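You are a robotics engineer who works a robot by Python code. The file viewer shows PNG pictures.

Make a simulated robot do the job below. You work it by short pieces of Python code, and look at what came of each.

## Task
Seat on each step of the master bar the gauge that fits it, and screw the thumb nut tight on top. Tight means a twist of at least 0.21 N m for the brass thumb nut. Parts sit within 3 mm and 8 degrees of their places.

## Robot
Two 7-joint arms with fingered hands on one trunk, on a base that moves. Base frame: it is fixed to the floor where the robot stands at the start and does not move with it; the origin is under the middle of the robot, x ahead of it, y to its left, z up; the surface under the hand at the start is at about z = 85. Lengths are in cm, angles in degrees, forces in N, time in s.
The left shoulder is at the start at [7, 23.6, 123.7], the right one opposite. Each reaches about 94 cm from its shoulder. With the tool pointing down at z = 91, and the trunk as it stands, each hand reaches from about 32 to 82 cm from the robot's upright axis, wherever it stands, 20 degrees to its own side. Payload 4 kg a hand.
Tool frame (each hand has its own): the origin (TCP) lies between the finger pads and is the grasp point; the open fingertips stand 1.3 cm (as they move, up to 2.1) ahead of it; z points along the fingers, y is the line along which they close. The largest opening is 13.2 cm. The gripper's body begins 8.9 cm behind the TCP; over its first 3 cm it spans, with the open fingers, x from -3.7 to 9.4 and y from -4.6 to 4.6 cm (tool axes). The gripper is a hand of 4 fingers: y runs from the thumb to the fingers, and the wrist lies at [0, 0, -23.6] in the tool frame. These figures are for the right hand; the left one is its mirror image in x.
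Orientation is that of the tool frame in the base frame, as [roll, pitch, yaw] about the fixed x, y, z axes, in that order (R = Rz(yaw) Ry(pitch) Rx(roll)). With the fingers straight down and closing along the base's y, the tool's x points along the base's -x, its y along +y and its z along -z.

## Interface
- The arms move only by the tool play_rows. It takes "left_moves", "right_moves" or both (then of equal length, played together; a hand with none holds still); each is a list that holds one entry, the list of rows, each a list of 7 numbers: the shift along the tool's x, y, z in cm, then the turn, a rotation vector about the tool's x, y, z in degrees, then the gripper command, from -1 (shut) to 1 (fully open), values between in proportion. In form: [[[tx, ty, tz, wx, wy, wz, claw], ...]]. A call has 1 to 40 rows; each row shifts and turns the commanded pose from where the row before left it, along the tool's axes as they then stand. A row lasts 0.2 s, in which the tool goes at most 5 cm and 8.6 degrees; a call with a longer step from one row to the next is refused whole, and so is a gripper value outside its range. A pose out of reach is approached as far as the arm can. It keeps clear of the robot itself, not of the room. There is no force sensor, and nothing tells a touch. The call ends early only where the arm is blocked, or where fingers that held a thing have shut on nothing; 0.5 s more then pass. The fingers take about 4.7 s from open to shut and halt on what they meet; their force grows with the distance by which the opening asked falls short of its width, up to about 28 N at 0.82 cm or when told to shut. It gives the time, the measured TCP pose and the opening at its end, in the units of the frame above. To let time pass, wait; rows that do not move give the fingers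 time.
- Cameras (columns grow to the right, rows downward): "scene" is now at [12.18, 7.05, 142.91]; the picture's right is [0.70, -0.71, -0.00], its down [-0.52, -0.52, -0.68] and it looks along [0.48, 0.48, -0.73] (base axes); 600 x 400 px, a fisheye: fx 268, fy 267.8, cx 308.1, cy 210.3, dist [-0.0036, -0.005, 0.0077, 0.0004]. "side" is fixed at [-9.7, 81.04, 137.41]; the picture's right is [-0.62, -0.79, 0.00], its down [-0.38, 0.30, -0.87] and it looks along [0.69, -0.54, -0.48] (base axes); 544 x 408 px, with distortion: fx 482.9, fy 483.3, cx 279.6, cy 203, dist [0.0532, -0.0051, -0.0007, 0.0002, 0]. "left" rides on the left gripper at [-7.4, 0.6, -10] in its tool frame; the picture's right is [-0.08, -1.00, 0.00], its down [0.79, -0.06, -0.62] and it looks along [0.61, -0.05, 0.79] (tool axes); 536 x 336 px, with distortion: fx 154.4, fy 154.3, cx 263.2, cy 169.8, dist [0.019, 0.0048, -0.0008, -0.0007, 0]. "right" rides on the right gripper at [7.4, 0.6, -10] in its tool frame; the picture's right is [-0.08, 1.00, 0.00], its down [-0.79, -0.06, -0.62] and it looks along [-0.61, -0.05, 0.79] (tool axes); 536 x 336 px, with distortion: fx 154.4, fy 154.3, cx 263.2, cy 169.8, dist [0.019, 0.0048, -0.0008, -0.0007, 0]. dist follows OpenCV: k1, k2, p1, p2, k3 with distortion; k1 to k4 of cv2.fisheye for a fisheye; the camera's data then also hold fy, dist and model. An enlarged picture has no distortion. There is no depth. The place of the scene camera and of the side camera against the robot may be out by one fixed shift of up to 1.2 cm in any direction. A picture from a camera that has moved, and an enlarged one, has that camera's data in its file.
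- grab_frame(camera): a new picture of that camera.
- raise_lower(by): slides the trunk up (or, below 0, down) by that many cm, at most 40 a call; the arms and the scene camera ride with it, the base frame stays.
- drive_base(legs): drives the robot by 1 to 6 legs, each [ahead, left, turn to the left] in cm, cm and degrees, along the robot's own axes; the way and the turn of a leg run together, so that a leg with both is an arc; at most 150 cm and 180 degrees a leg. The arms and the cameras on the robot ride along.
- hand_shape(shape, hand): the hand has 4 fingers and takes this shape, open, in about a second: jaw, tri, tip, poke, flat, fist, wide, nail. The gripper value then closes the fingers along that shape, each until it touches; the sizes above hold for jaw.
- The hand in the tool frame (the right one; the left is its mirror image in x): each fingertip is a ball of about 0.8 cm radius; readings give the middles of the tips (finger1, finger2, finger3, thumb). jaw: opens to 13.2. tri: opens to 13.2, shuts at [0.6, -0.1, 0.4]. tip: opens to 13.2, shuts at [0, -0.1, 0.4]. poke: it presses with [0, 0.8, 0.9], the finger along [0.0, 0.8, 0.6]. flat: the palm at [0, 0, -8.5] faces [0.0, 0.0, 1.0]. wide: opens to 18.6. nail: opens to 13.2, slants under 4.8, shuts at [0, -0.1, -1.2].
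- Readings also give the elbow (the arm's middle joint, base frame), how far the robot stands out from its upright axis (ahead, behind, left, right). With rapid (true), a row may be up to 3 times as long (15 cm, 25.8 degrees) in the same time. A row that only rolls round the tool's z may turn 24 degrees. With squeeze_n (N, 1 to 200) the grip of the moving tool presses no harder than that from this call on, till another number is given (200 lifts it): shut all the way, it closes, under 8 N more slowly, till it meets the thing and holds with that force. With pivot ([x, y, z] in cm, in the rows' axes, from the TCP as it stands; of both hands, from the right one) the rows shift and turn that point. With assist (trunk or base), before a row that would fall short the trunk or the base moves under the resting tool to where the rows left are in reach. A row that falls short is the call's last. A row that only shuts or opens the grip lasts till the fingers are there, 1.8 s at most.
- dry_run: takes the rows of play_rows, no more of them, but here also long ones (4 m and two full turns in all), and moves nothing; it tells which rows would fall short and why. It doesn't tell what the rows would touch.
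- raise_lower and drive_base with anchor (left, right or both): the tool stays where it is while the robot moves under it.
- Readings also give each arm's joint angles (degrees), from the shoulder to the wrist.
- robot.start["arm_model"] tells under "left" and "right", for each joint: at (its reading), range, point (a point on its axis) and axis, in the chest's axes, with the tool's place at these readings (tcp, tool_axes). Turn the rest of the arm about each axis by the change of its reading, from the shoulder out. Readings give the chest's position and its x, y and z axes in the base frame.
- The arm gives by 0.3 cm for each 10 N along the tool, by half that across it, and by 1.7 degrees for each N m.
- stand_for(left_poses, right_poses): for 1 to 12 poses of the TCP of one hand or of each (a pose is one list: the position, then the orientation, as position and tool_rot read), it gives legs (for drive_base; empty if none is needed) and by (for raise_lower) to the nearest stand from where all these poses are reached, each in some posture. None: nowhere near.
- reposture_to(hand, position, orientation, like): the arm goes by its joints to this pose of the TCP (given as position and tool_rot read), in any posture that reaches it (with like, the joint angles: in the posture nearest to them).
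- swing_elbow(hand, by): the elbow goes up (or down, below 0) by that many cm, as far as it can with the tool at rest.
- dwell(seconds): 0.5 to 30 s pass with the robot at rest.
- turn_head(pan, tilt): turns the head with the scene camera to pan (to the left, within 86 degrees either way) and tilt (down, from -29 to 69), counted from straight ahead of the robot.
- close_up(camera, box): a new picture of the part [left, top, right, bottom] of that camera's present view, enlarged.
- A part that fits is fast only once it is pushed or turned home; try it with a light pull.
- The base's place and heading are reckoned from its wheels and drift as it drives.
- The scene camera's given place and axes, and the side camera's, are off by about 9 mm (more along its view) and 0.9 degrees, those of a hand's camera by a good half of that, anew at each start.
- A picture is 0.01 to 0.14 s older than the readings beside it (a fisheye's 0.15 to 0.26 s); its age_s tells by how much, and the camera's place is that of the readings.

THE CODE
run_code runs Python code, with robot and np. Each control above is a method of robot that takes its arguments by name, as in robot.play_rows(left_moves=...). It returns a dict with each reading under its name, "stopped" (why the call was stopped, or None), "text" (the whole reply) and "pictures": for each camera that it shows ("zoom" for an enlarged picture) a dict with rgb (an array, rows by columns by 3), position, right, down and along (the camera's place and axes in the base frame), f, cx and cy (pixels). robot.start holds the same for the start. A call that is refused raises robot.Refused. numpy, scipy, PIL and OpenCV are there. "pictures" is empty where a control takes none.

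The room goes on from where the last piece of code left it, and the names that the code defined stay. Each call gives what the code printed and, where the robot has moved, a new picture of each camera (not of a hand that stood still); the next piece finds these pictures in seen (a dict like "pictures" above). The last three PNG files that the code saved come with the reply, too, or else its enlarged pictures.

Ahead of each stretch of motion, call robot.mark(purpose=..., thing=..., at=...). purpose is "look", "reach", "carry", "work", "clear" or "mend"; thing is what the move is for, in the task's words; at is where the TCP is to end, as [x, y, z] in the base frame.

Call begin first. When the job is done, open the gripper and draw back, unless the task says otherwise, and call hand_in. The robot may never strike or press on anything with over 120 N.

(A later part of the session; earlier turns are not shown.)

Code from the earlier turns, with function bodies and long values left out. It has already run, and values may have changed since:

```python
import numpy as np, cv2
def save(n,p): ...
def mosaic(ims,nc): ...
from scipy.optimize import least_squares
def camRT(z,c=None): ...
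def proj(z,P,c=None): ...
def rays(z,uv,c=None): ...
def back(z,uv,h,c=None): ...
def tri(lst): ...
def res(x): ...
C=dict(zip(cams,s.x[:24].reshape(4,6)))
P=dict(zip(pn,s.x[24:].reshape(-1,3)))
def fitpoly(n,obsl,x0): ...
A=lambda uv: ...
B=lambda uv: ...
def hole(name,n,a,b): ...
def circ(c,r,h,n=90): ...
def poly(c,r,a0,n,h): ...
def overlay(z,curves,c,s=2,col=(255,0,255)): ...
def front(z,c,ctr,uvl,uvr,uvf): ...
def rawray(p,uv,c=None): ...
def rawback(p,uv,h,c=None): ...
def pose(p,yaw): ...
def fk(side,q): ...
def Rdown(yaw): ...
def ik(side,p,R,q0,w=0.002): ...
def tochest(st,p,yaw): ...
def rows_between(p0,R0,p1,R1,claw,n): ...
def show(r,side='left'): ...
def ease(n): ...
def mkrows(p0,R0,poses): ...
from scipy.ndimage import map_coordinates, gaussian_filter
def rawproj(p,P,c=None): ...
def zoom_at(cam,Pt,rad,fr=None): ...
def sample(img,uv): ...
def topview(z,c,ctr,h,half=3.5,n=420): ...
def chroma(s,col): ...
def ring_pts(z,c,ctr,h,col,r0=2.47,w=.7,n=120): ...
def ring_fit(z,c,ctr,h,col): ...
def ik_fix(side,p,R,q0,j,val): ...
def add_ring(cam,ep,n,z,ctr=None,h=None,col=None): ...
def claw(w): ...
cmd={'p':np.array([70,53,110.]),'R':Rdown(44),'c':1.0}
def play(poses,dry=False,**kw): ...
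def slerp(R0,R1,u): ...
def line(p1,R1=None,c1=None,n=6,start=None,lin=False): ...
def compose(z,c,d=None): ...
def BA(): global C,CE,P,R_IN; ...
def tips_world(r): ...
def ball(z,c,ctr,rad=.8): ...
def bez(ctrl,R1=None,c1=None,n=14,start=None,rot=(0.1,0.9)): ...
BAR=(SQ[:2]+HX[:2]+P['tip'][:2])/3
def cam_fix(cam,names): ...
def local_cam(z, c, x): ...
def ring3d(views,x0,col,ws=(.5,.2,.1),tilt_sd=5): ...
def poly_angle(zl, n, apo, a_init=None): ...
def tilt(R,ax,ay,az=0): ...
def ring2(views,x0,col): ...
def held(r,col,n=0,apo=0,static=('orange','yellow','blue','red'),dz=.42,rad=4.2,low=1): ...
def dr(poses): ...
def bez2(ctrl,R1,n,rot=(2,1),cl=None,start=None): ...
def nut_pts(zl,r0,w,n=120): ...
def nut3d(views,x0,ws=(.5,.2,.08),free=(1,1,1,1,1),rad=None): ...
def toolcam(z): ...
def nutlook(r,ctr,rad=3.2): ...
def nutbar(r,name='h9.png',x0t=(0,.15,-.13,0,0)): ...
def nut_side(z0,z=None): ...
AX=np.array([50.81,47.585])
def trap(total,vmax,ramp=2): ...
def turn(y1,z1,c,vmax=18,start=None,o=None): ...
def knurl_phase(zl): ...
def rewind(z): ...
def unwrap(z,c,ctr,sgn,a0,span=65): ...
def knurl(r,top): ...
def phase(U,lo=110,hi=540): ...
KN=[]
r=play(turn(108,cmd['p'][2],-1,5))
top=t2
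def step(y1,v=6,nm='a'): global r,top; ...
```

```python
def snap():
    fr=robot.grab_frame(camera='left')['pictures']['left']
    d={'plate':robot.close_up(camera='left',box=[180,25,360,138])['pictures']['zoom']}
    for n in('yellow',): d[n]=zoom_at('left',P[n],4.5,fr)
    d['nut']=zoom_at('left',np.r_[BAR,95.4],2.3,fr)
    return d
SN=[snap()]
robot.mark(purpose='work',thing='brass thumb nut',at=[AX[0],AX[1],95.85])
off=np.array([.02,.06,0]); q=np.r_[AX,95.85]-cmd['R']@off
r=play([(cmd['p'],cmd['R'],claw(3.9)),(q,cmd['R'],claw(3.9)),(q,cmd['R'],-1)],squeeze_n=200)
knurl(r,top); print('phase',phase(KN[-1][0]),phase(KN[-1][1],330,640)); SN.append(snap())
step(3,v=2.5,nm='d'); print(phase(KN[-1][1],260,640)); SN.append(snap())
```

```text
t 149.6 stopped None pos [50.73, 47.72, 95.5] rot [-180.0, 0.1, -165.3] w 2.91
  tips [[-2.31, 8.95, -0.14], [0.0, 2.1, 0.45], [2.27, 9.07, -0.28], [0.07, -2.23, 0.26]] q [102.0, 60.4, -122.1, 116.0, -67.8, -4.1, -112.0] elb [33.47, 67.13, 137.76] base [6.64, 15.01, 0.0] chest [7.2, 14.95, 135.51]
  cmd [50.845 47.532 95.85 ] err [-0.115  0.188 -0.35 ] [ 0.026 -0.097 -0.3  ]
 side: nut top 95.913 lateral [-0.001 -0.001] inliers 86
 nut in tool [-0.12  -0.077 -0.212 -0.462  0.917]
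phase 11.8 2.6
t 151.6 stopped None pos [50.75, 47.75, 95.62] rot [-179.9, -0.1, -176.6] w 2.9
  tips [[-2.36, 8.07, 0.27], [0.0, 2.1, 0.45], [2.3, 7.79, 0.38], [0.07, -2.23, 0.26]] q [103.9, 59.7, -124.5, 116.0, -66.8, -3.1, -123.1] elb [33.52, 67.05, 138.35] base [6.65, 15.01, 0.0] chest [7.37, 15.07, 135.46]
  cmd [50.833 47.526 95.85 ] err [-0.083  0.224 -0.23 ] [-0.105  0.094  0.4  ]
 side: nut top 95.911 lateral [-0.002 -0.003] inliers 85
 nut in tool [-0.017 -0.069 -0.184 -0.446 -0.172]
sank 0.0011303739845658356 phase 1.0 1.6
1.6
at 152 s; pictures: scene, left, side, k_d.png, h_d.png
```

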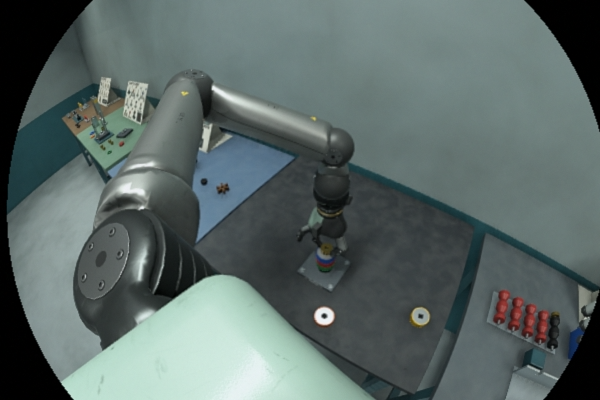

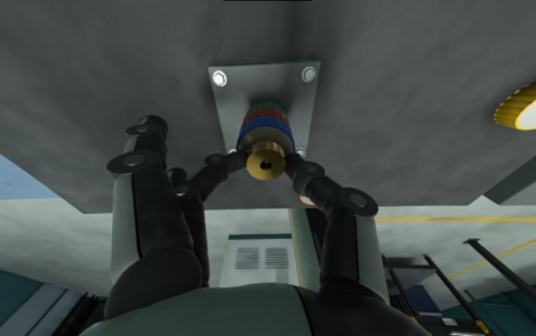

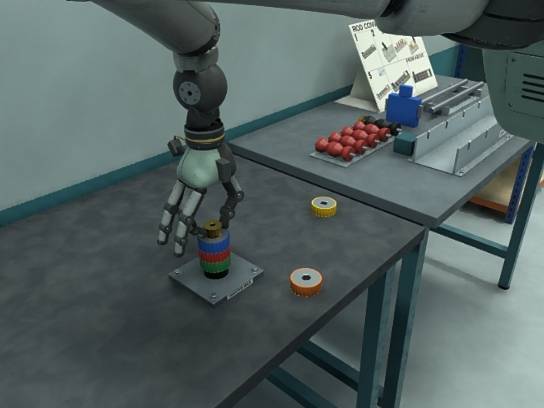

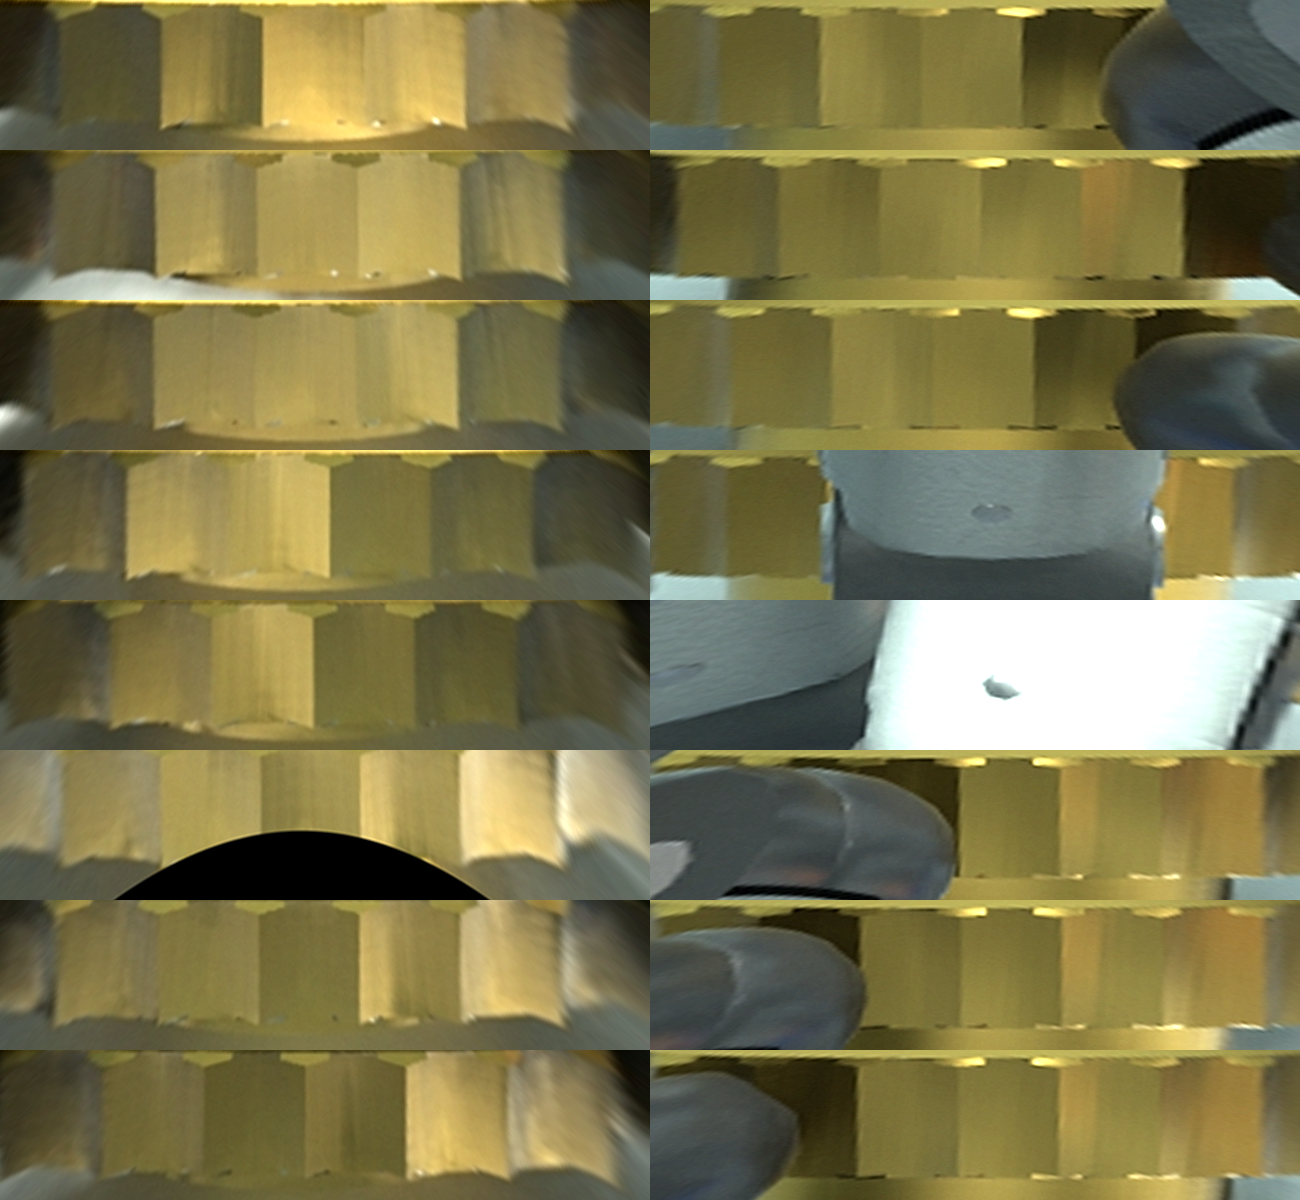

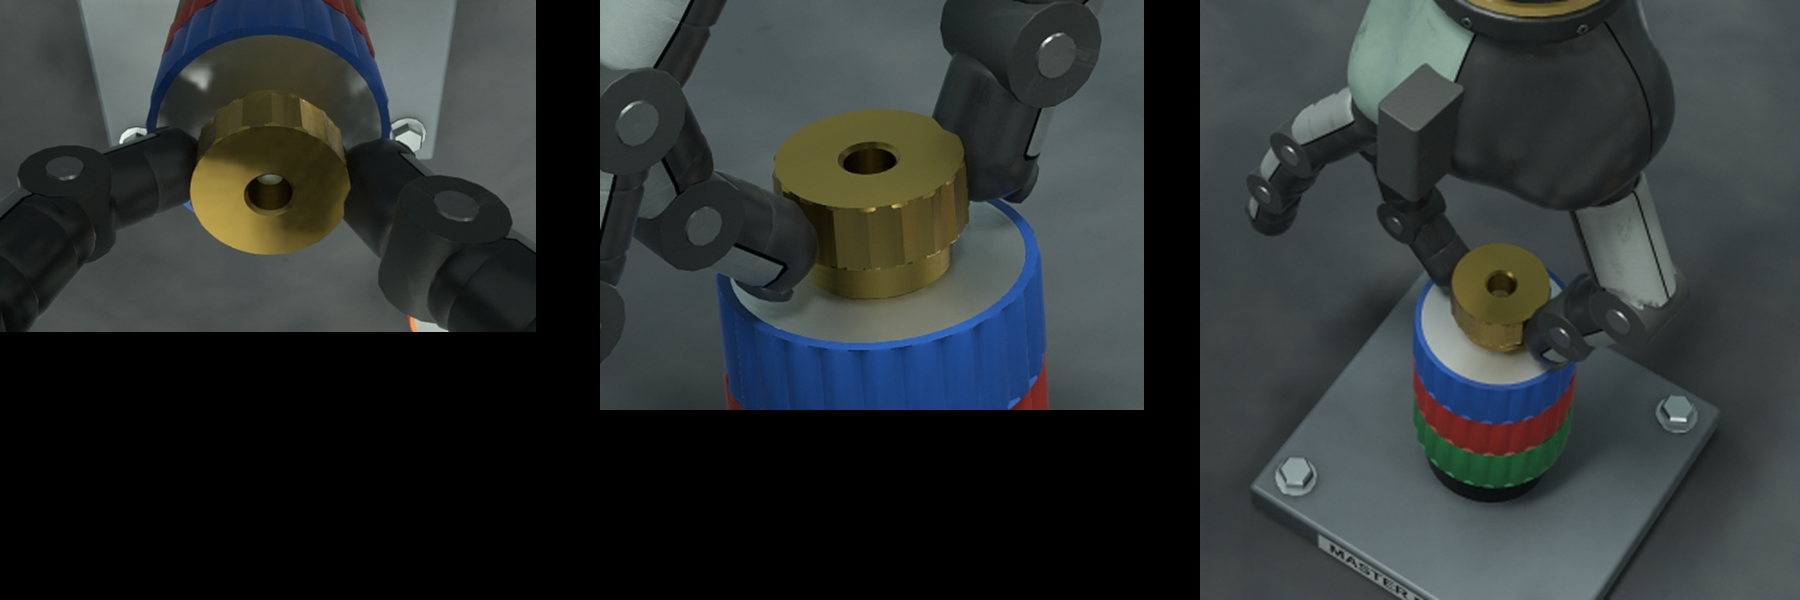

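```python
robot.mark(purpose='clear',thing='brass thumb nut',at=[46,44,108])
r=play([(cmd['p'],cmd['R'],claw(5.5))]); SN.append(snap())
knurl(r,top); print('phase',phase(KN[-1][0]),phase(KN[-1][1],260,640))
def plate_yaw(d,yaw):
    # far edge of the plate and its two far bolts, seen from the hand as if it stood at the commanded yaw
    z=toolcam(d['plate']); R=Rdown(yaw); zz=dict(z,position=np.r_[BAR,95.7]+R@z['position'],right=R@z['right'],down=R@z['down'],along=R@z['along'])
    return topview(zz,C['left'],BAR,86.2,half=8,n=800)
TV=[plate_yaw(SN[1],15),plate_yaw(SN[2],3),plate_yaw(SN[3],3)]
def edge_angles(T):
    g=T.astype(float).mean(2); out=[]
    for a,(t0,t1) in((10.5,(-5.3,5.3)),(100.5,(-5.3,0)),(-79.5,(0,5.3))):
        n=np.array([np.cos(np.radians(a)),np.sin(np.radians(a))]); tt=np.array([-n[1],n[0]]); ts=np.linspace(t0,t1,120); ds=np.arange(5.6,6.5,.005)
        Q=ds[None,:,None]*n+ts[:,None,None]*tt; v=map_coordinates(g,[(8-Q[...,1])/16*799,(Q[...,0]+8)/16*799],order=1)
        k=gaussian_filter(v,[2,8],order=[0,1]).argmin(1); s=least_squares(lambda x:x[0]+x[1]*ts-ds[k],[6,0],loss='cauchy',f_scale=.01); out.append(a-np.degrees(s.x[1])-a+10.5)
    return np.array(out)
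for T in TV: print(edge_angles(T))
save('tv.png',mosaic([cv2.resize(t,None,fx=.6,fy=.6) for t in TV],3))
```

```text
t 153.7 stopped None pos [50.77, 47.75, 95.72] rot [-179.9, -0.3, -176.9] w 5.43
  tips [[-2.31, 10.14, -1.19], [-0.04, 3.45, 0.51], [2.32, 9.88, -0.87], [-0.05, -3.68, 0.36]] q [104.0, 59.8, -124.4, 116.0, -66.8, -3.0, -123.5] elb [33.48, 67.32, 138.67] base [6.64, 15.01, 0.0] chest [7.34, 15.03, 135.46]
  cmd [50.833 47.526 95.85 ] err [-0.063  0.224 -0.13 ] [-0.116  0.294  0.1  ]
 side: nut top 95.917 lateral [-0.001 -0.002] inliers 96
 nut in tool [-0.02  -0.033 -0.089 -0.483 -0.274]
phase 0.0 2.0
[10.8   10.587 10.597]
[10.56   9.976  9.658]
[10.917 10.388  9.684]
at 154 s; pictures: scene, left, side, tv.png
```

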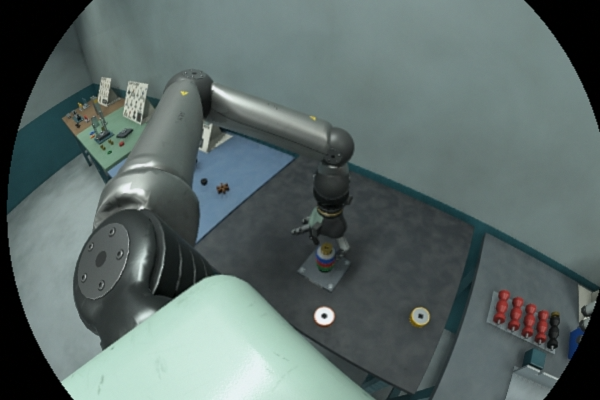

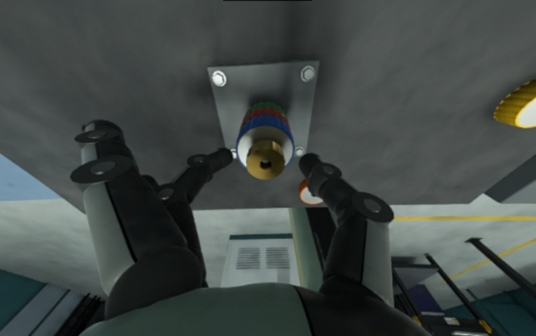

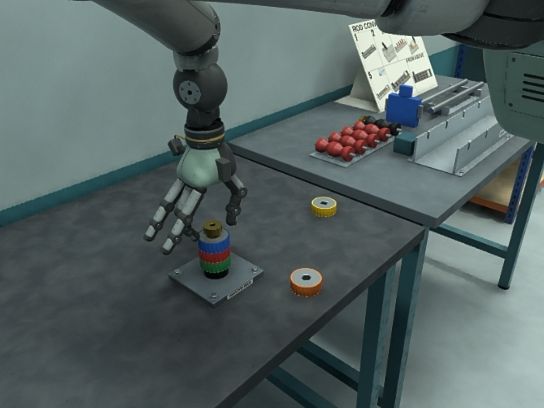

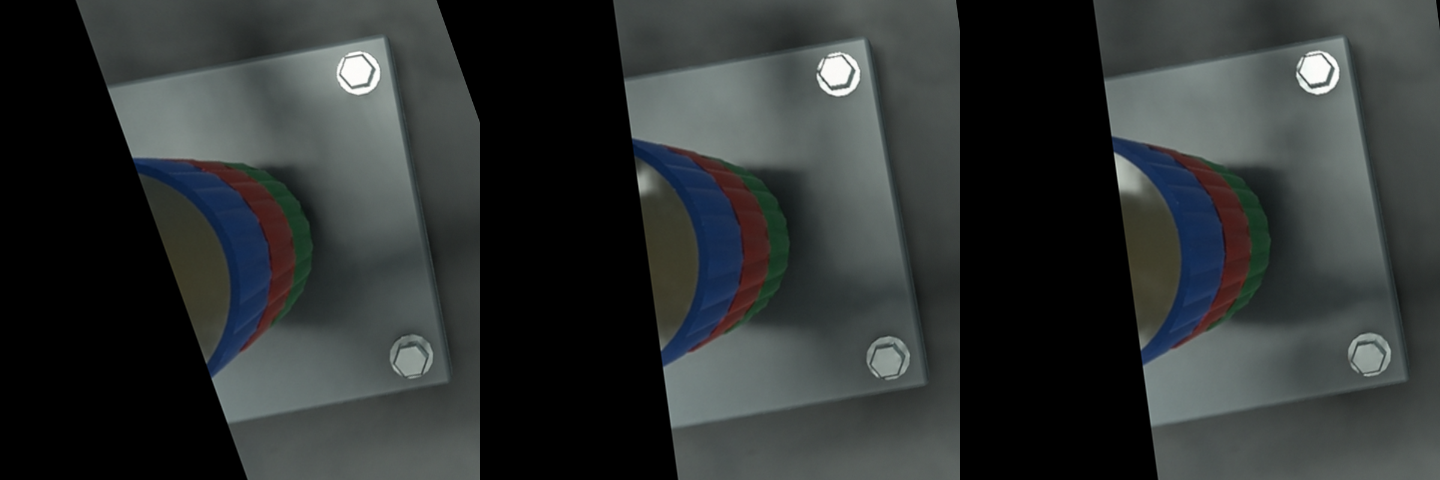

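```python
def bolts(T,ref):
    out=[]
    for c in((596,122),(680,595)):
        def ed(I):
            g=np.log(I.astype(np.float32).mean(2)+5); return (gaussian_filter(g,1.5)-gaussian_filter(g,6)).astype(np.float32)
        a=ed(ref)[c[1]-45:c[1]+45,c[0]-45:c[0]+45]; b_=ed(T)[c[1]-65:c[1]+65,c[0]-65:c[0]+65]
        m=cv2.matchTemplate(b_,a,cv2.TM_CCOEFF_NORMED); j,i=np.unravel_index(m.argmax(),m.shape)
        sx=(m[j,i-1]-m[j,i+1])/2/(m[j,i-1]-2*m[j,i]+m[j,i+1]); sy=(m[j-1,i]-m[j+1,i])/2/(m[j-1,i]-2*m[j,i]+m[j+1,i])
        out.append([c[0]+i-20+sx,c[1]+j-20+sy])
    d=np.subtract(*out); return np.degrees(np.arctan2(-d[1],d[0]))-90
print([round(bolts(T,TV[2]),3) for T in [plate_yaw(SN[0],15)]+TV])
print(KN[-1][0].shape)
```

```text
[np.float64(10.308), np.float64(10.332), np.float64(9.664), np.float64(10.07)]
(150, 650, 3)
at 154 s; pictures: none, as the robot has not moved
```

```python
robot.mark(purpose='clear',thing='brass thumb nut',at=[51,47.5,111])
ps=line([51,47.5,111],c1=1.0,n=14)
t=robot.dry_run(left_moves=[mkrows(cmd['p'],cmd['R'],ps)])['text']; print(t)
if t.startswith('every'): r=play(ps)
ZF={c:zoom_at(c,np.r_[BAR,91.5],6) for c in('side','scene')}
nut_side(95.92)
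print(ring_fit(ZF['side'],C['side'],BAR,93.95,'blue')[0][:2]-BAR)
for n in('orange','yellow'):
    z=zoom_at('side',P[n],4); x=ring_fit(z,C['side'],P[n],P[n][2],n)[0]; print(n,x[:2]-P[n][:2],poly_angle(local_cam(z,C['side'],np.r_[x[:2],P[n][2],0,0]),*((6,.79) if n=='orange' else (4,.755))))
save('final.png',mosaic([cv2.resize(ZF[c]['rgb'],None,fx=1.4,fy=1.4,interpolation=cv2.INTER_CUBIC) for c in ZF],2))
```

```text
every row is in reach
left fingertips at the last pose, as now bent (base frame): [[52.8, 58.0, 112.0], [50.8, 51.2, 110.3], [48.2, 57.4, 111.7], [51.2, 44.0, 110.4]]
t 157.0 stopped None pos [51.03, 47.71, 110.82] rot [-179.8, -0.2, -176.9] w 13.19
  tips [[-2.31, 10.14, -1.19], [-0.01, 7.37, 0.56], [2.3, 10.32, -1.19], [-0.01, -7.58, 0.37]] q [127.2, 60.7, -124.0, 121.5, -80.1, 14.5, -120.2] elb [30.47, 67.3, 145.72] base [6.64, 15.01, 0.0] chest [7.39, 14.97, 135.62]
  cmd [ 51.   47.5 111. ] err [ 0.03  0.21 -0.18] [-0.21   0.189  0.1  ]
 side: nut top 95.915 lateral [-0.002 -0.004] inliers 88
[-0.076  0.037]
orange [0.006 0.005] 52.25
yellow [0.009 0.002] 72.5
at 157 s; pictures: scene, left, side, final.png
```

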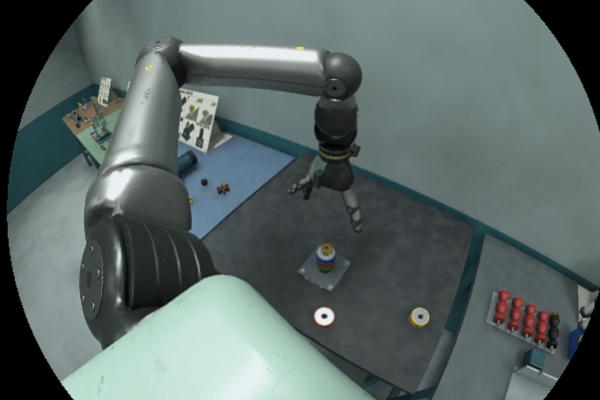

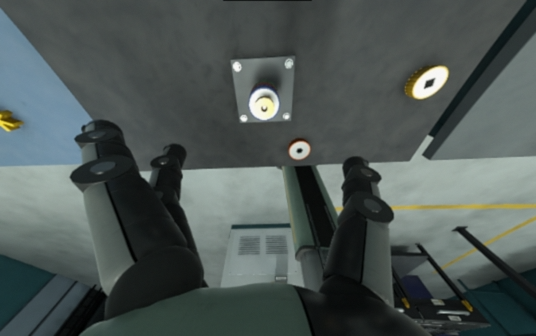

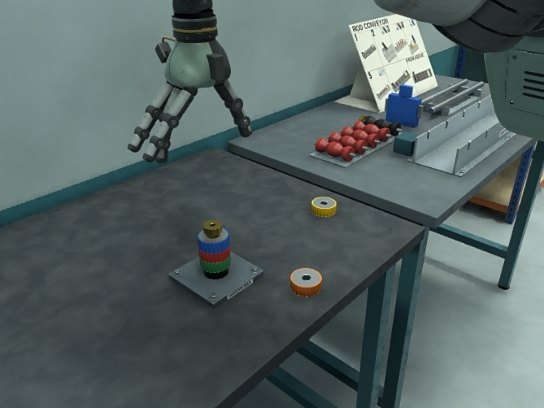

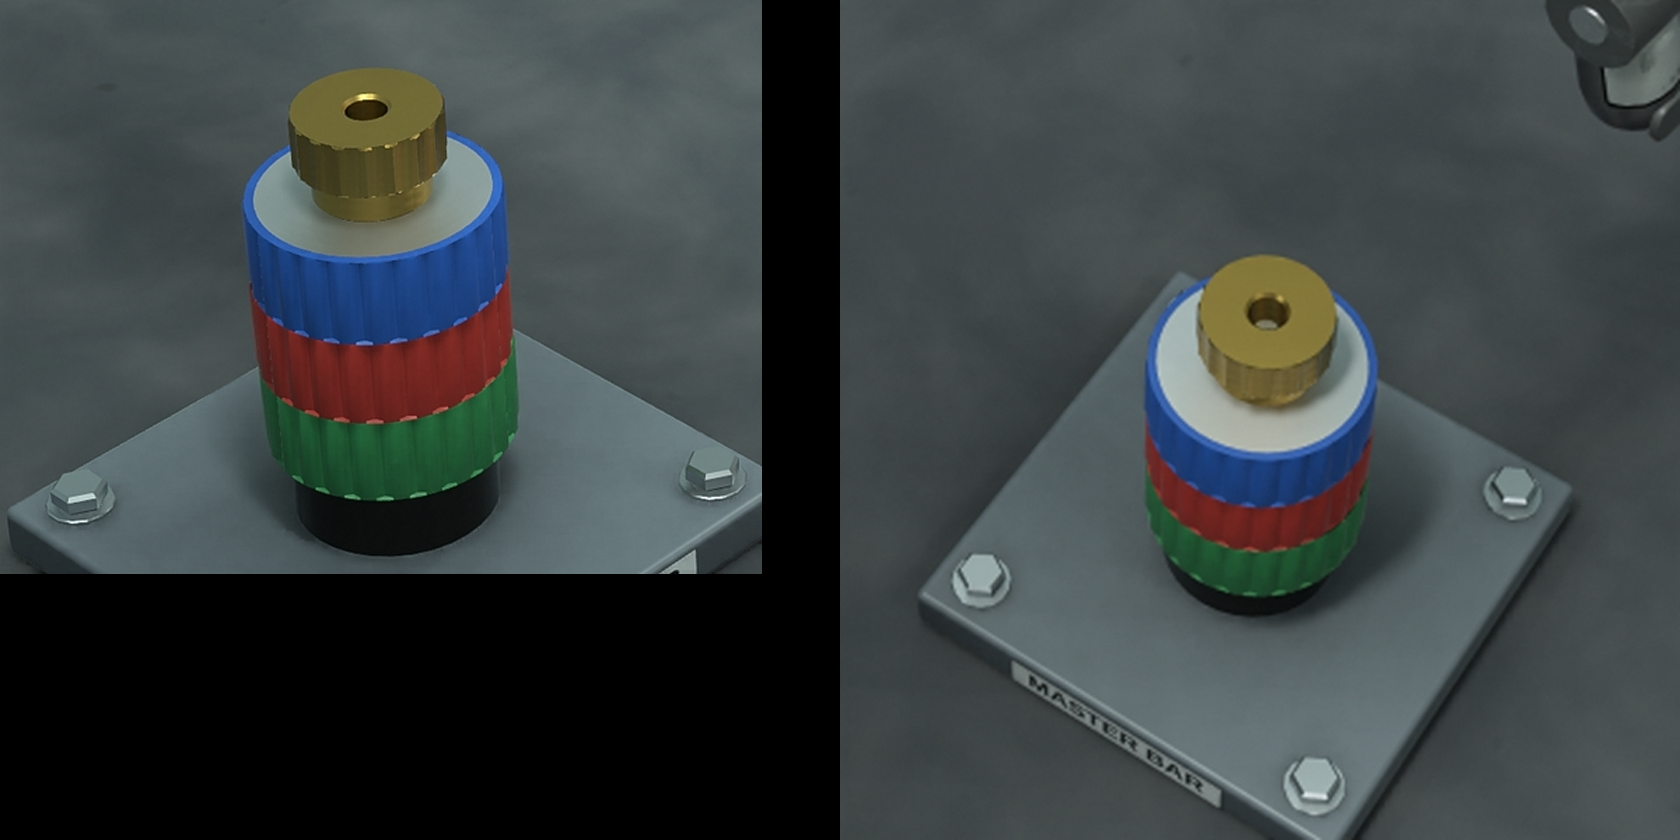

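Request:
hand_in()

```text
Handed in.
```

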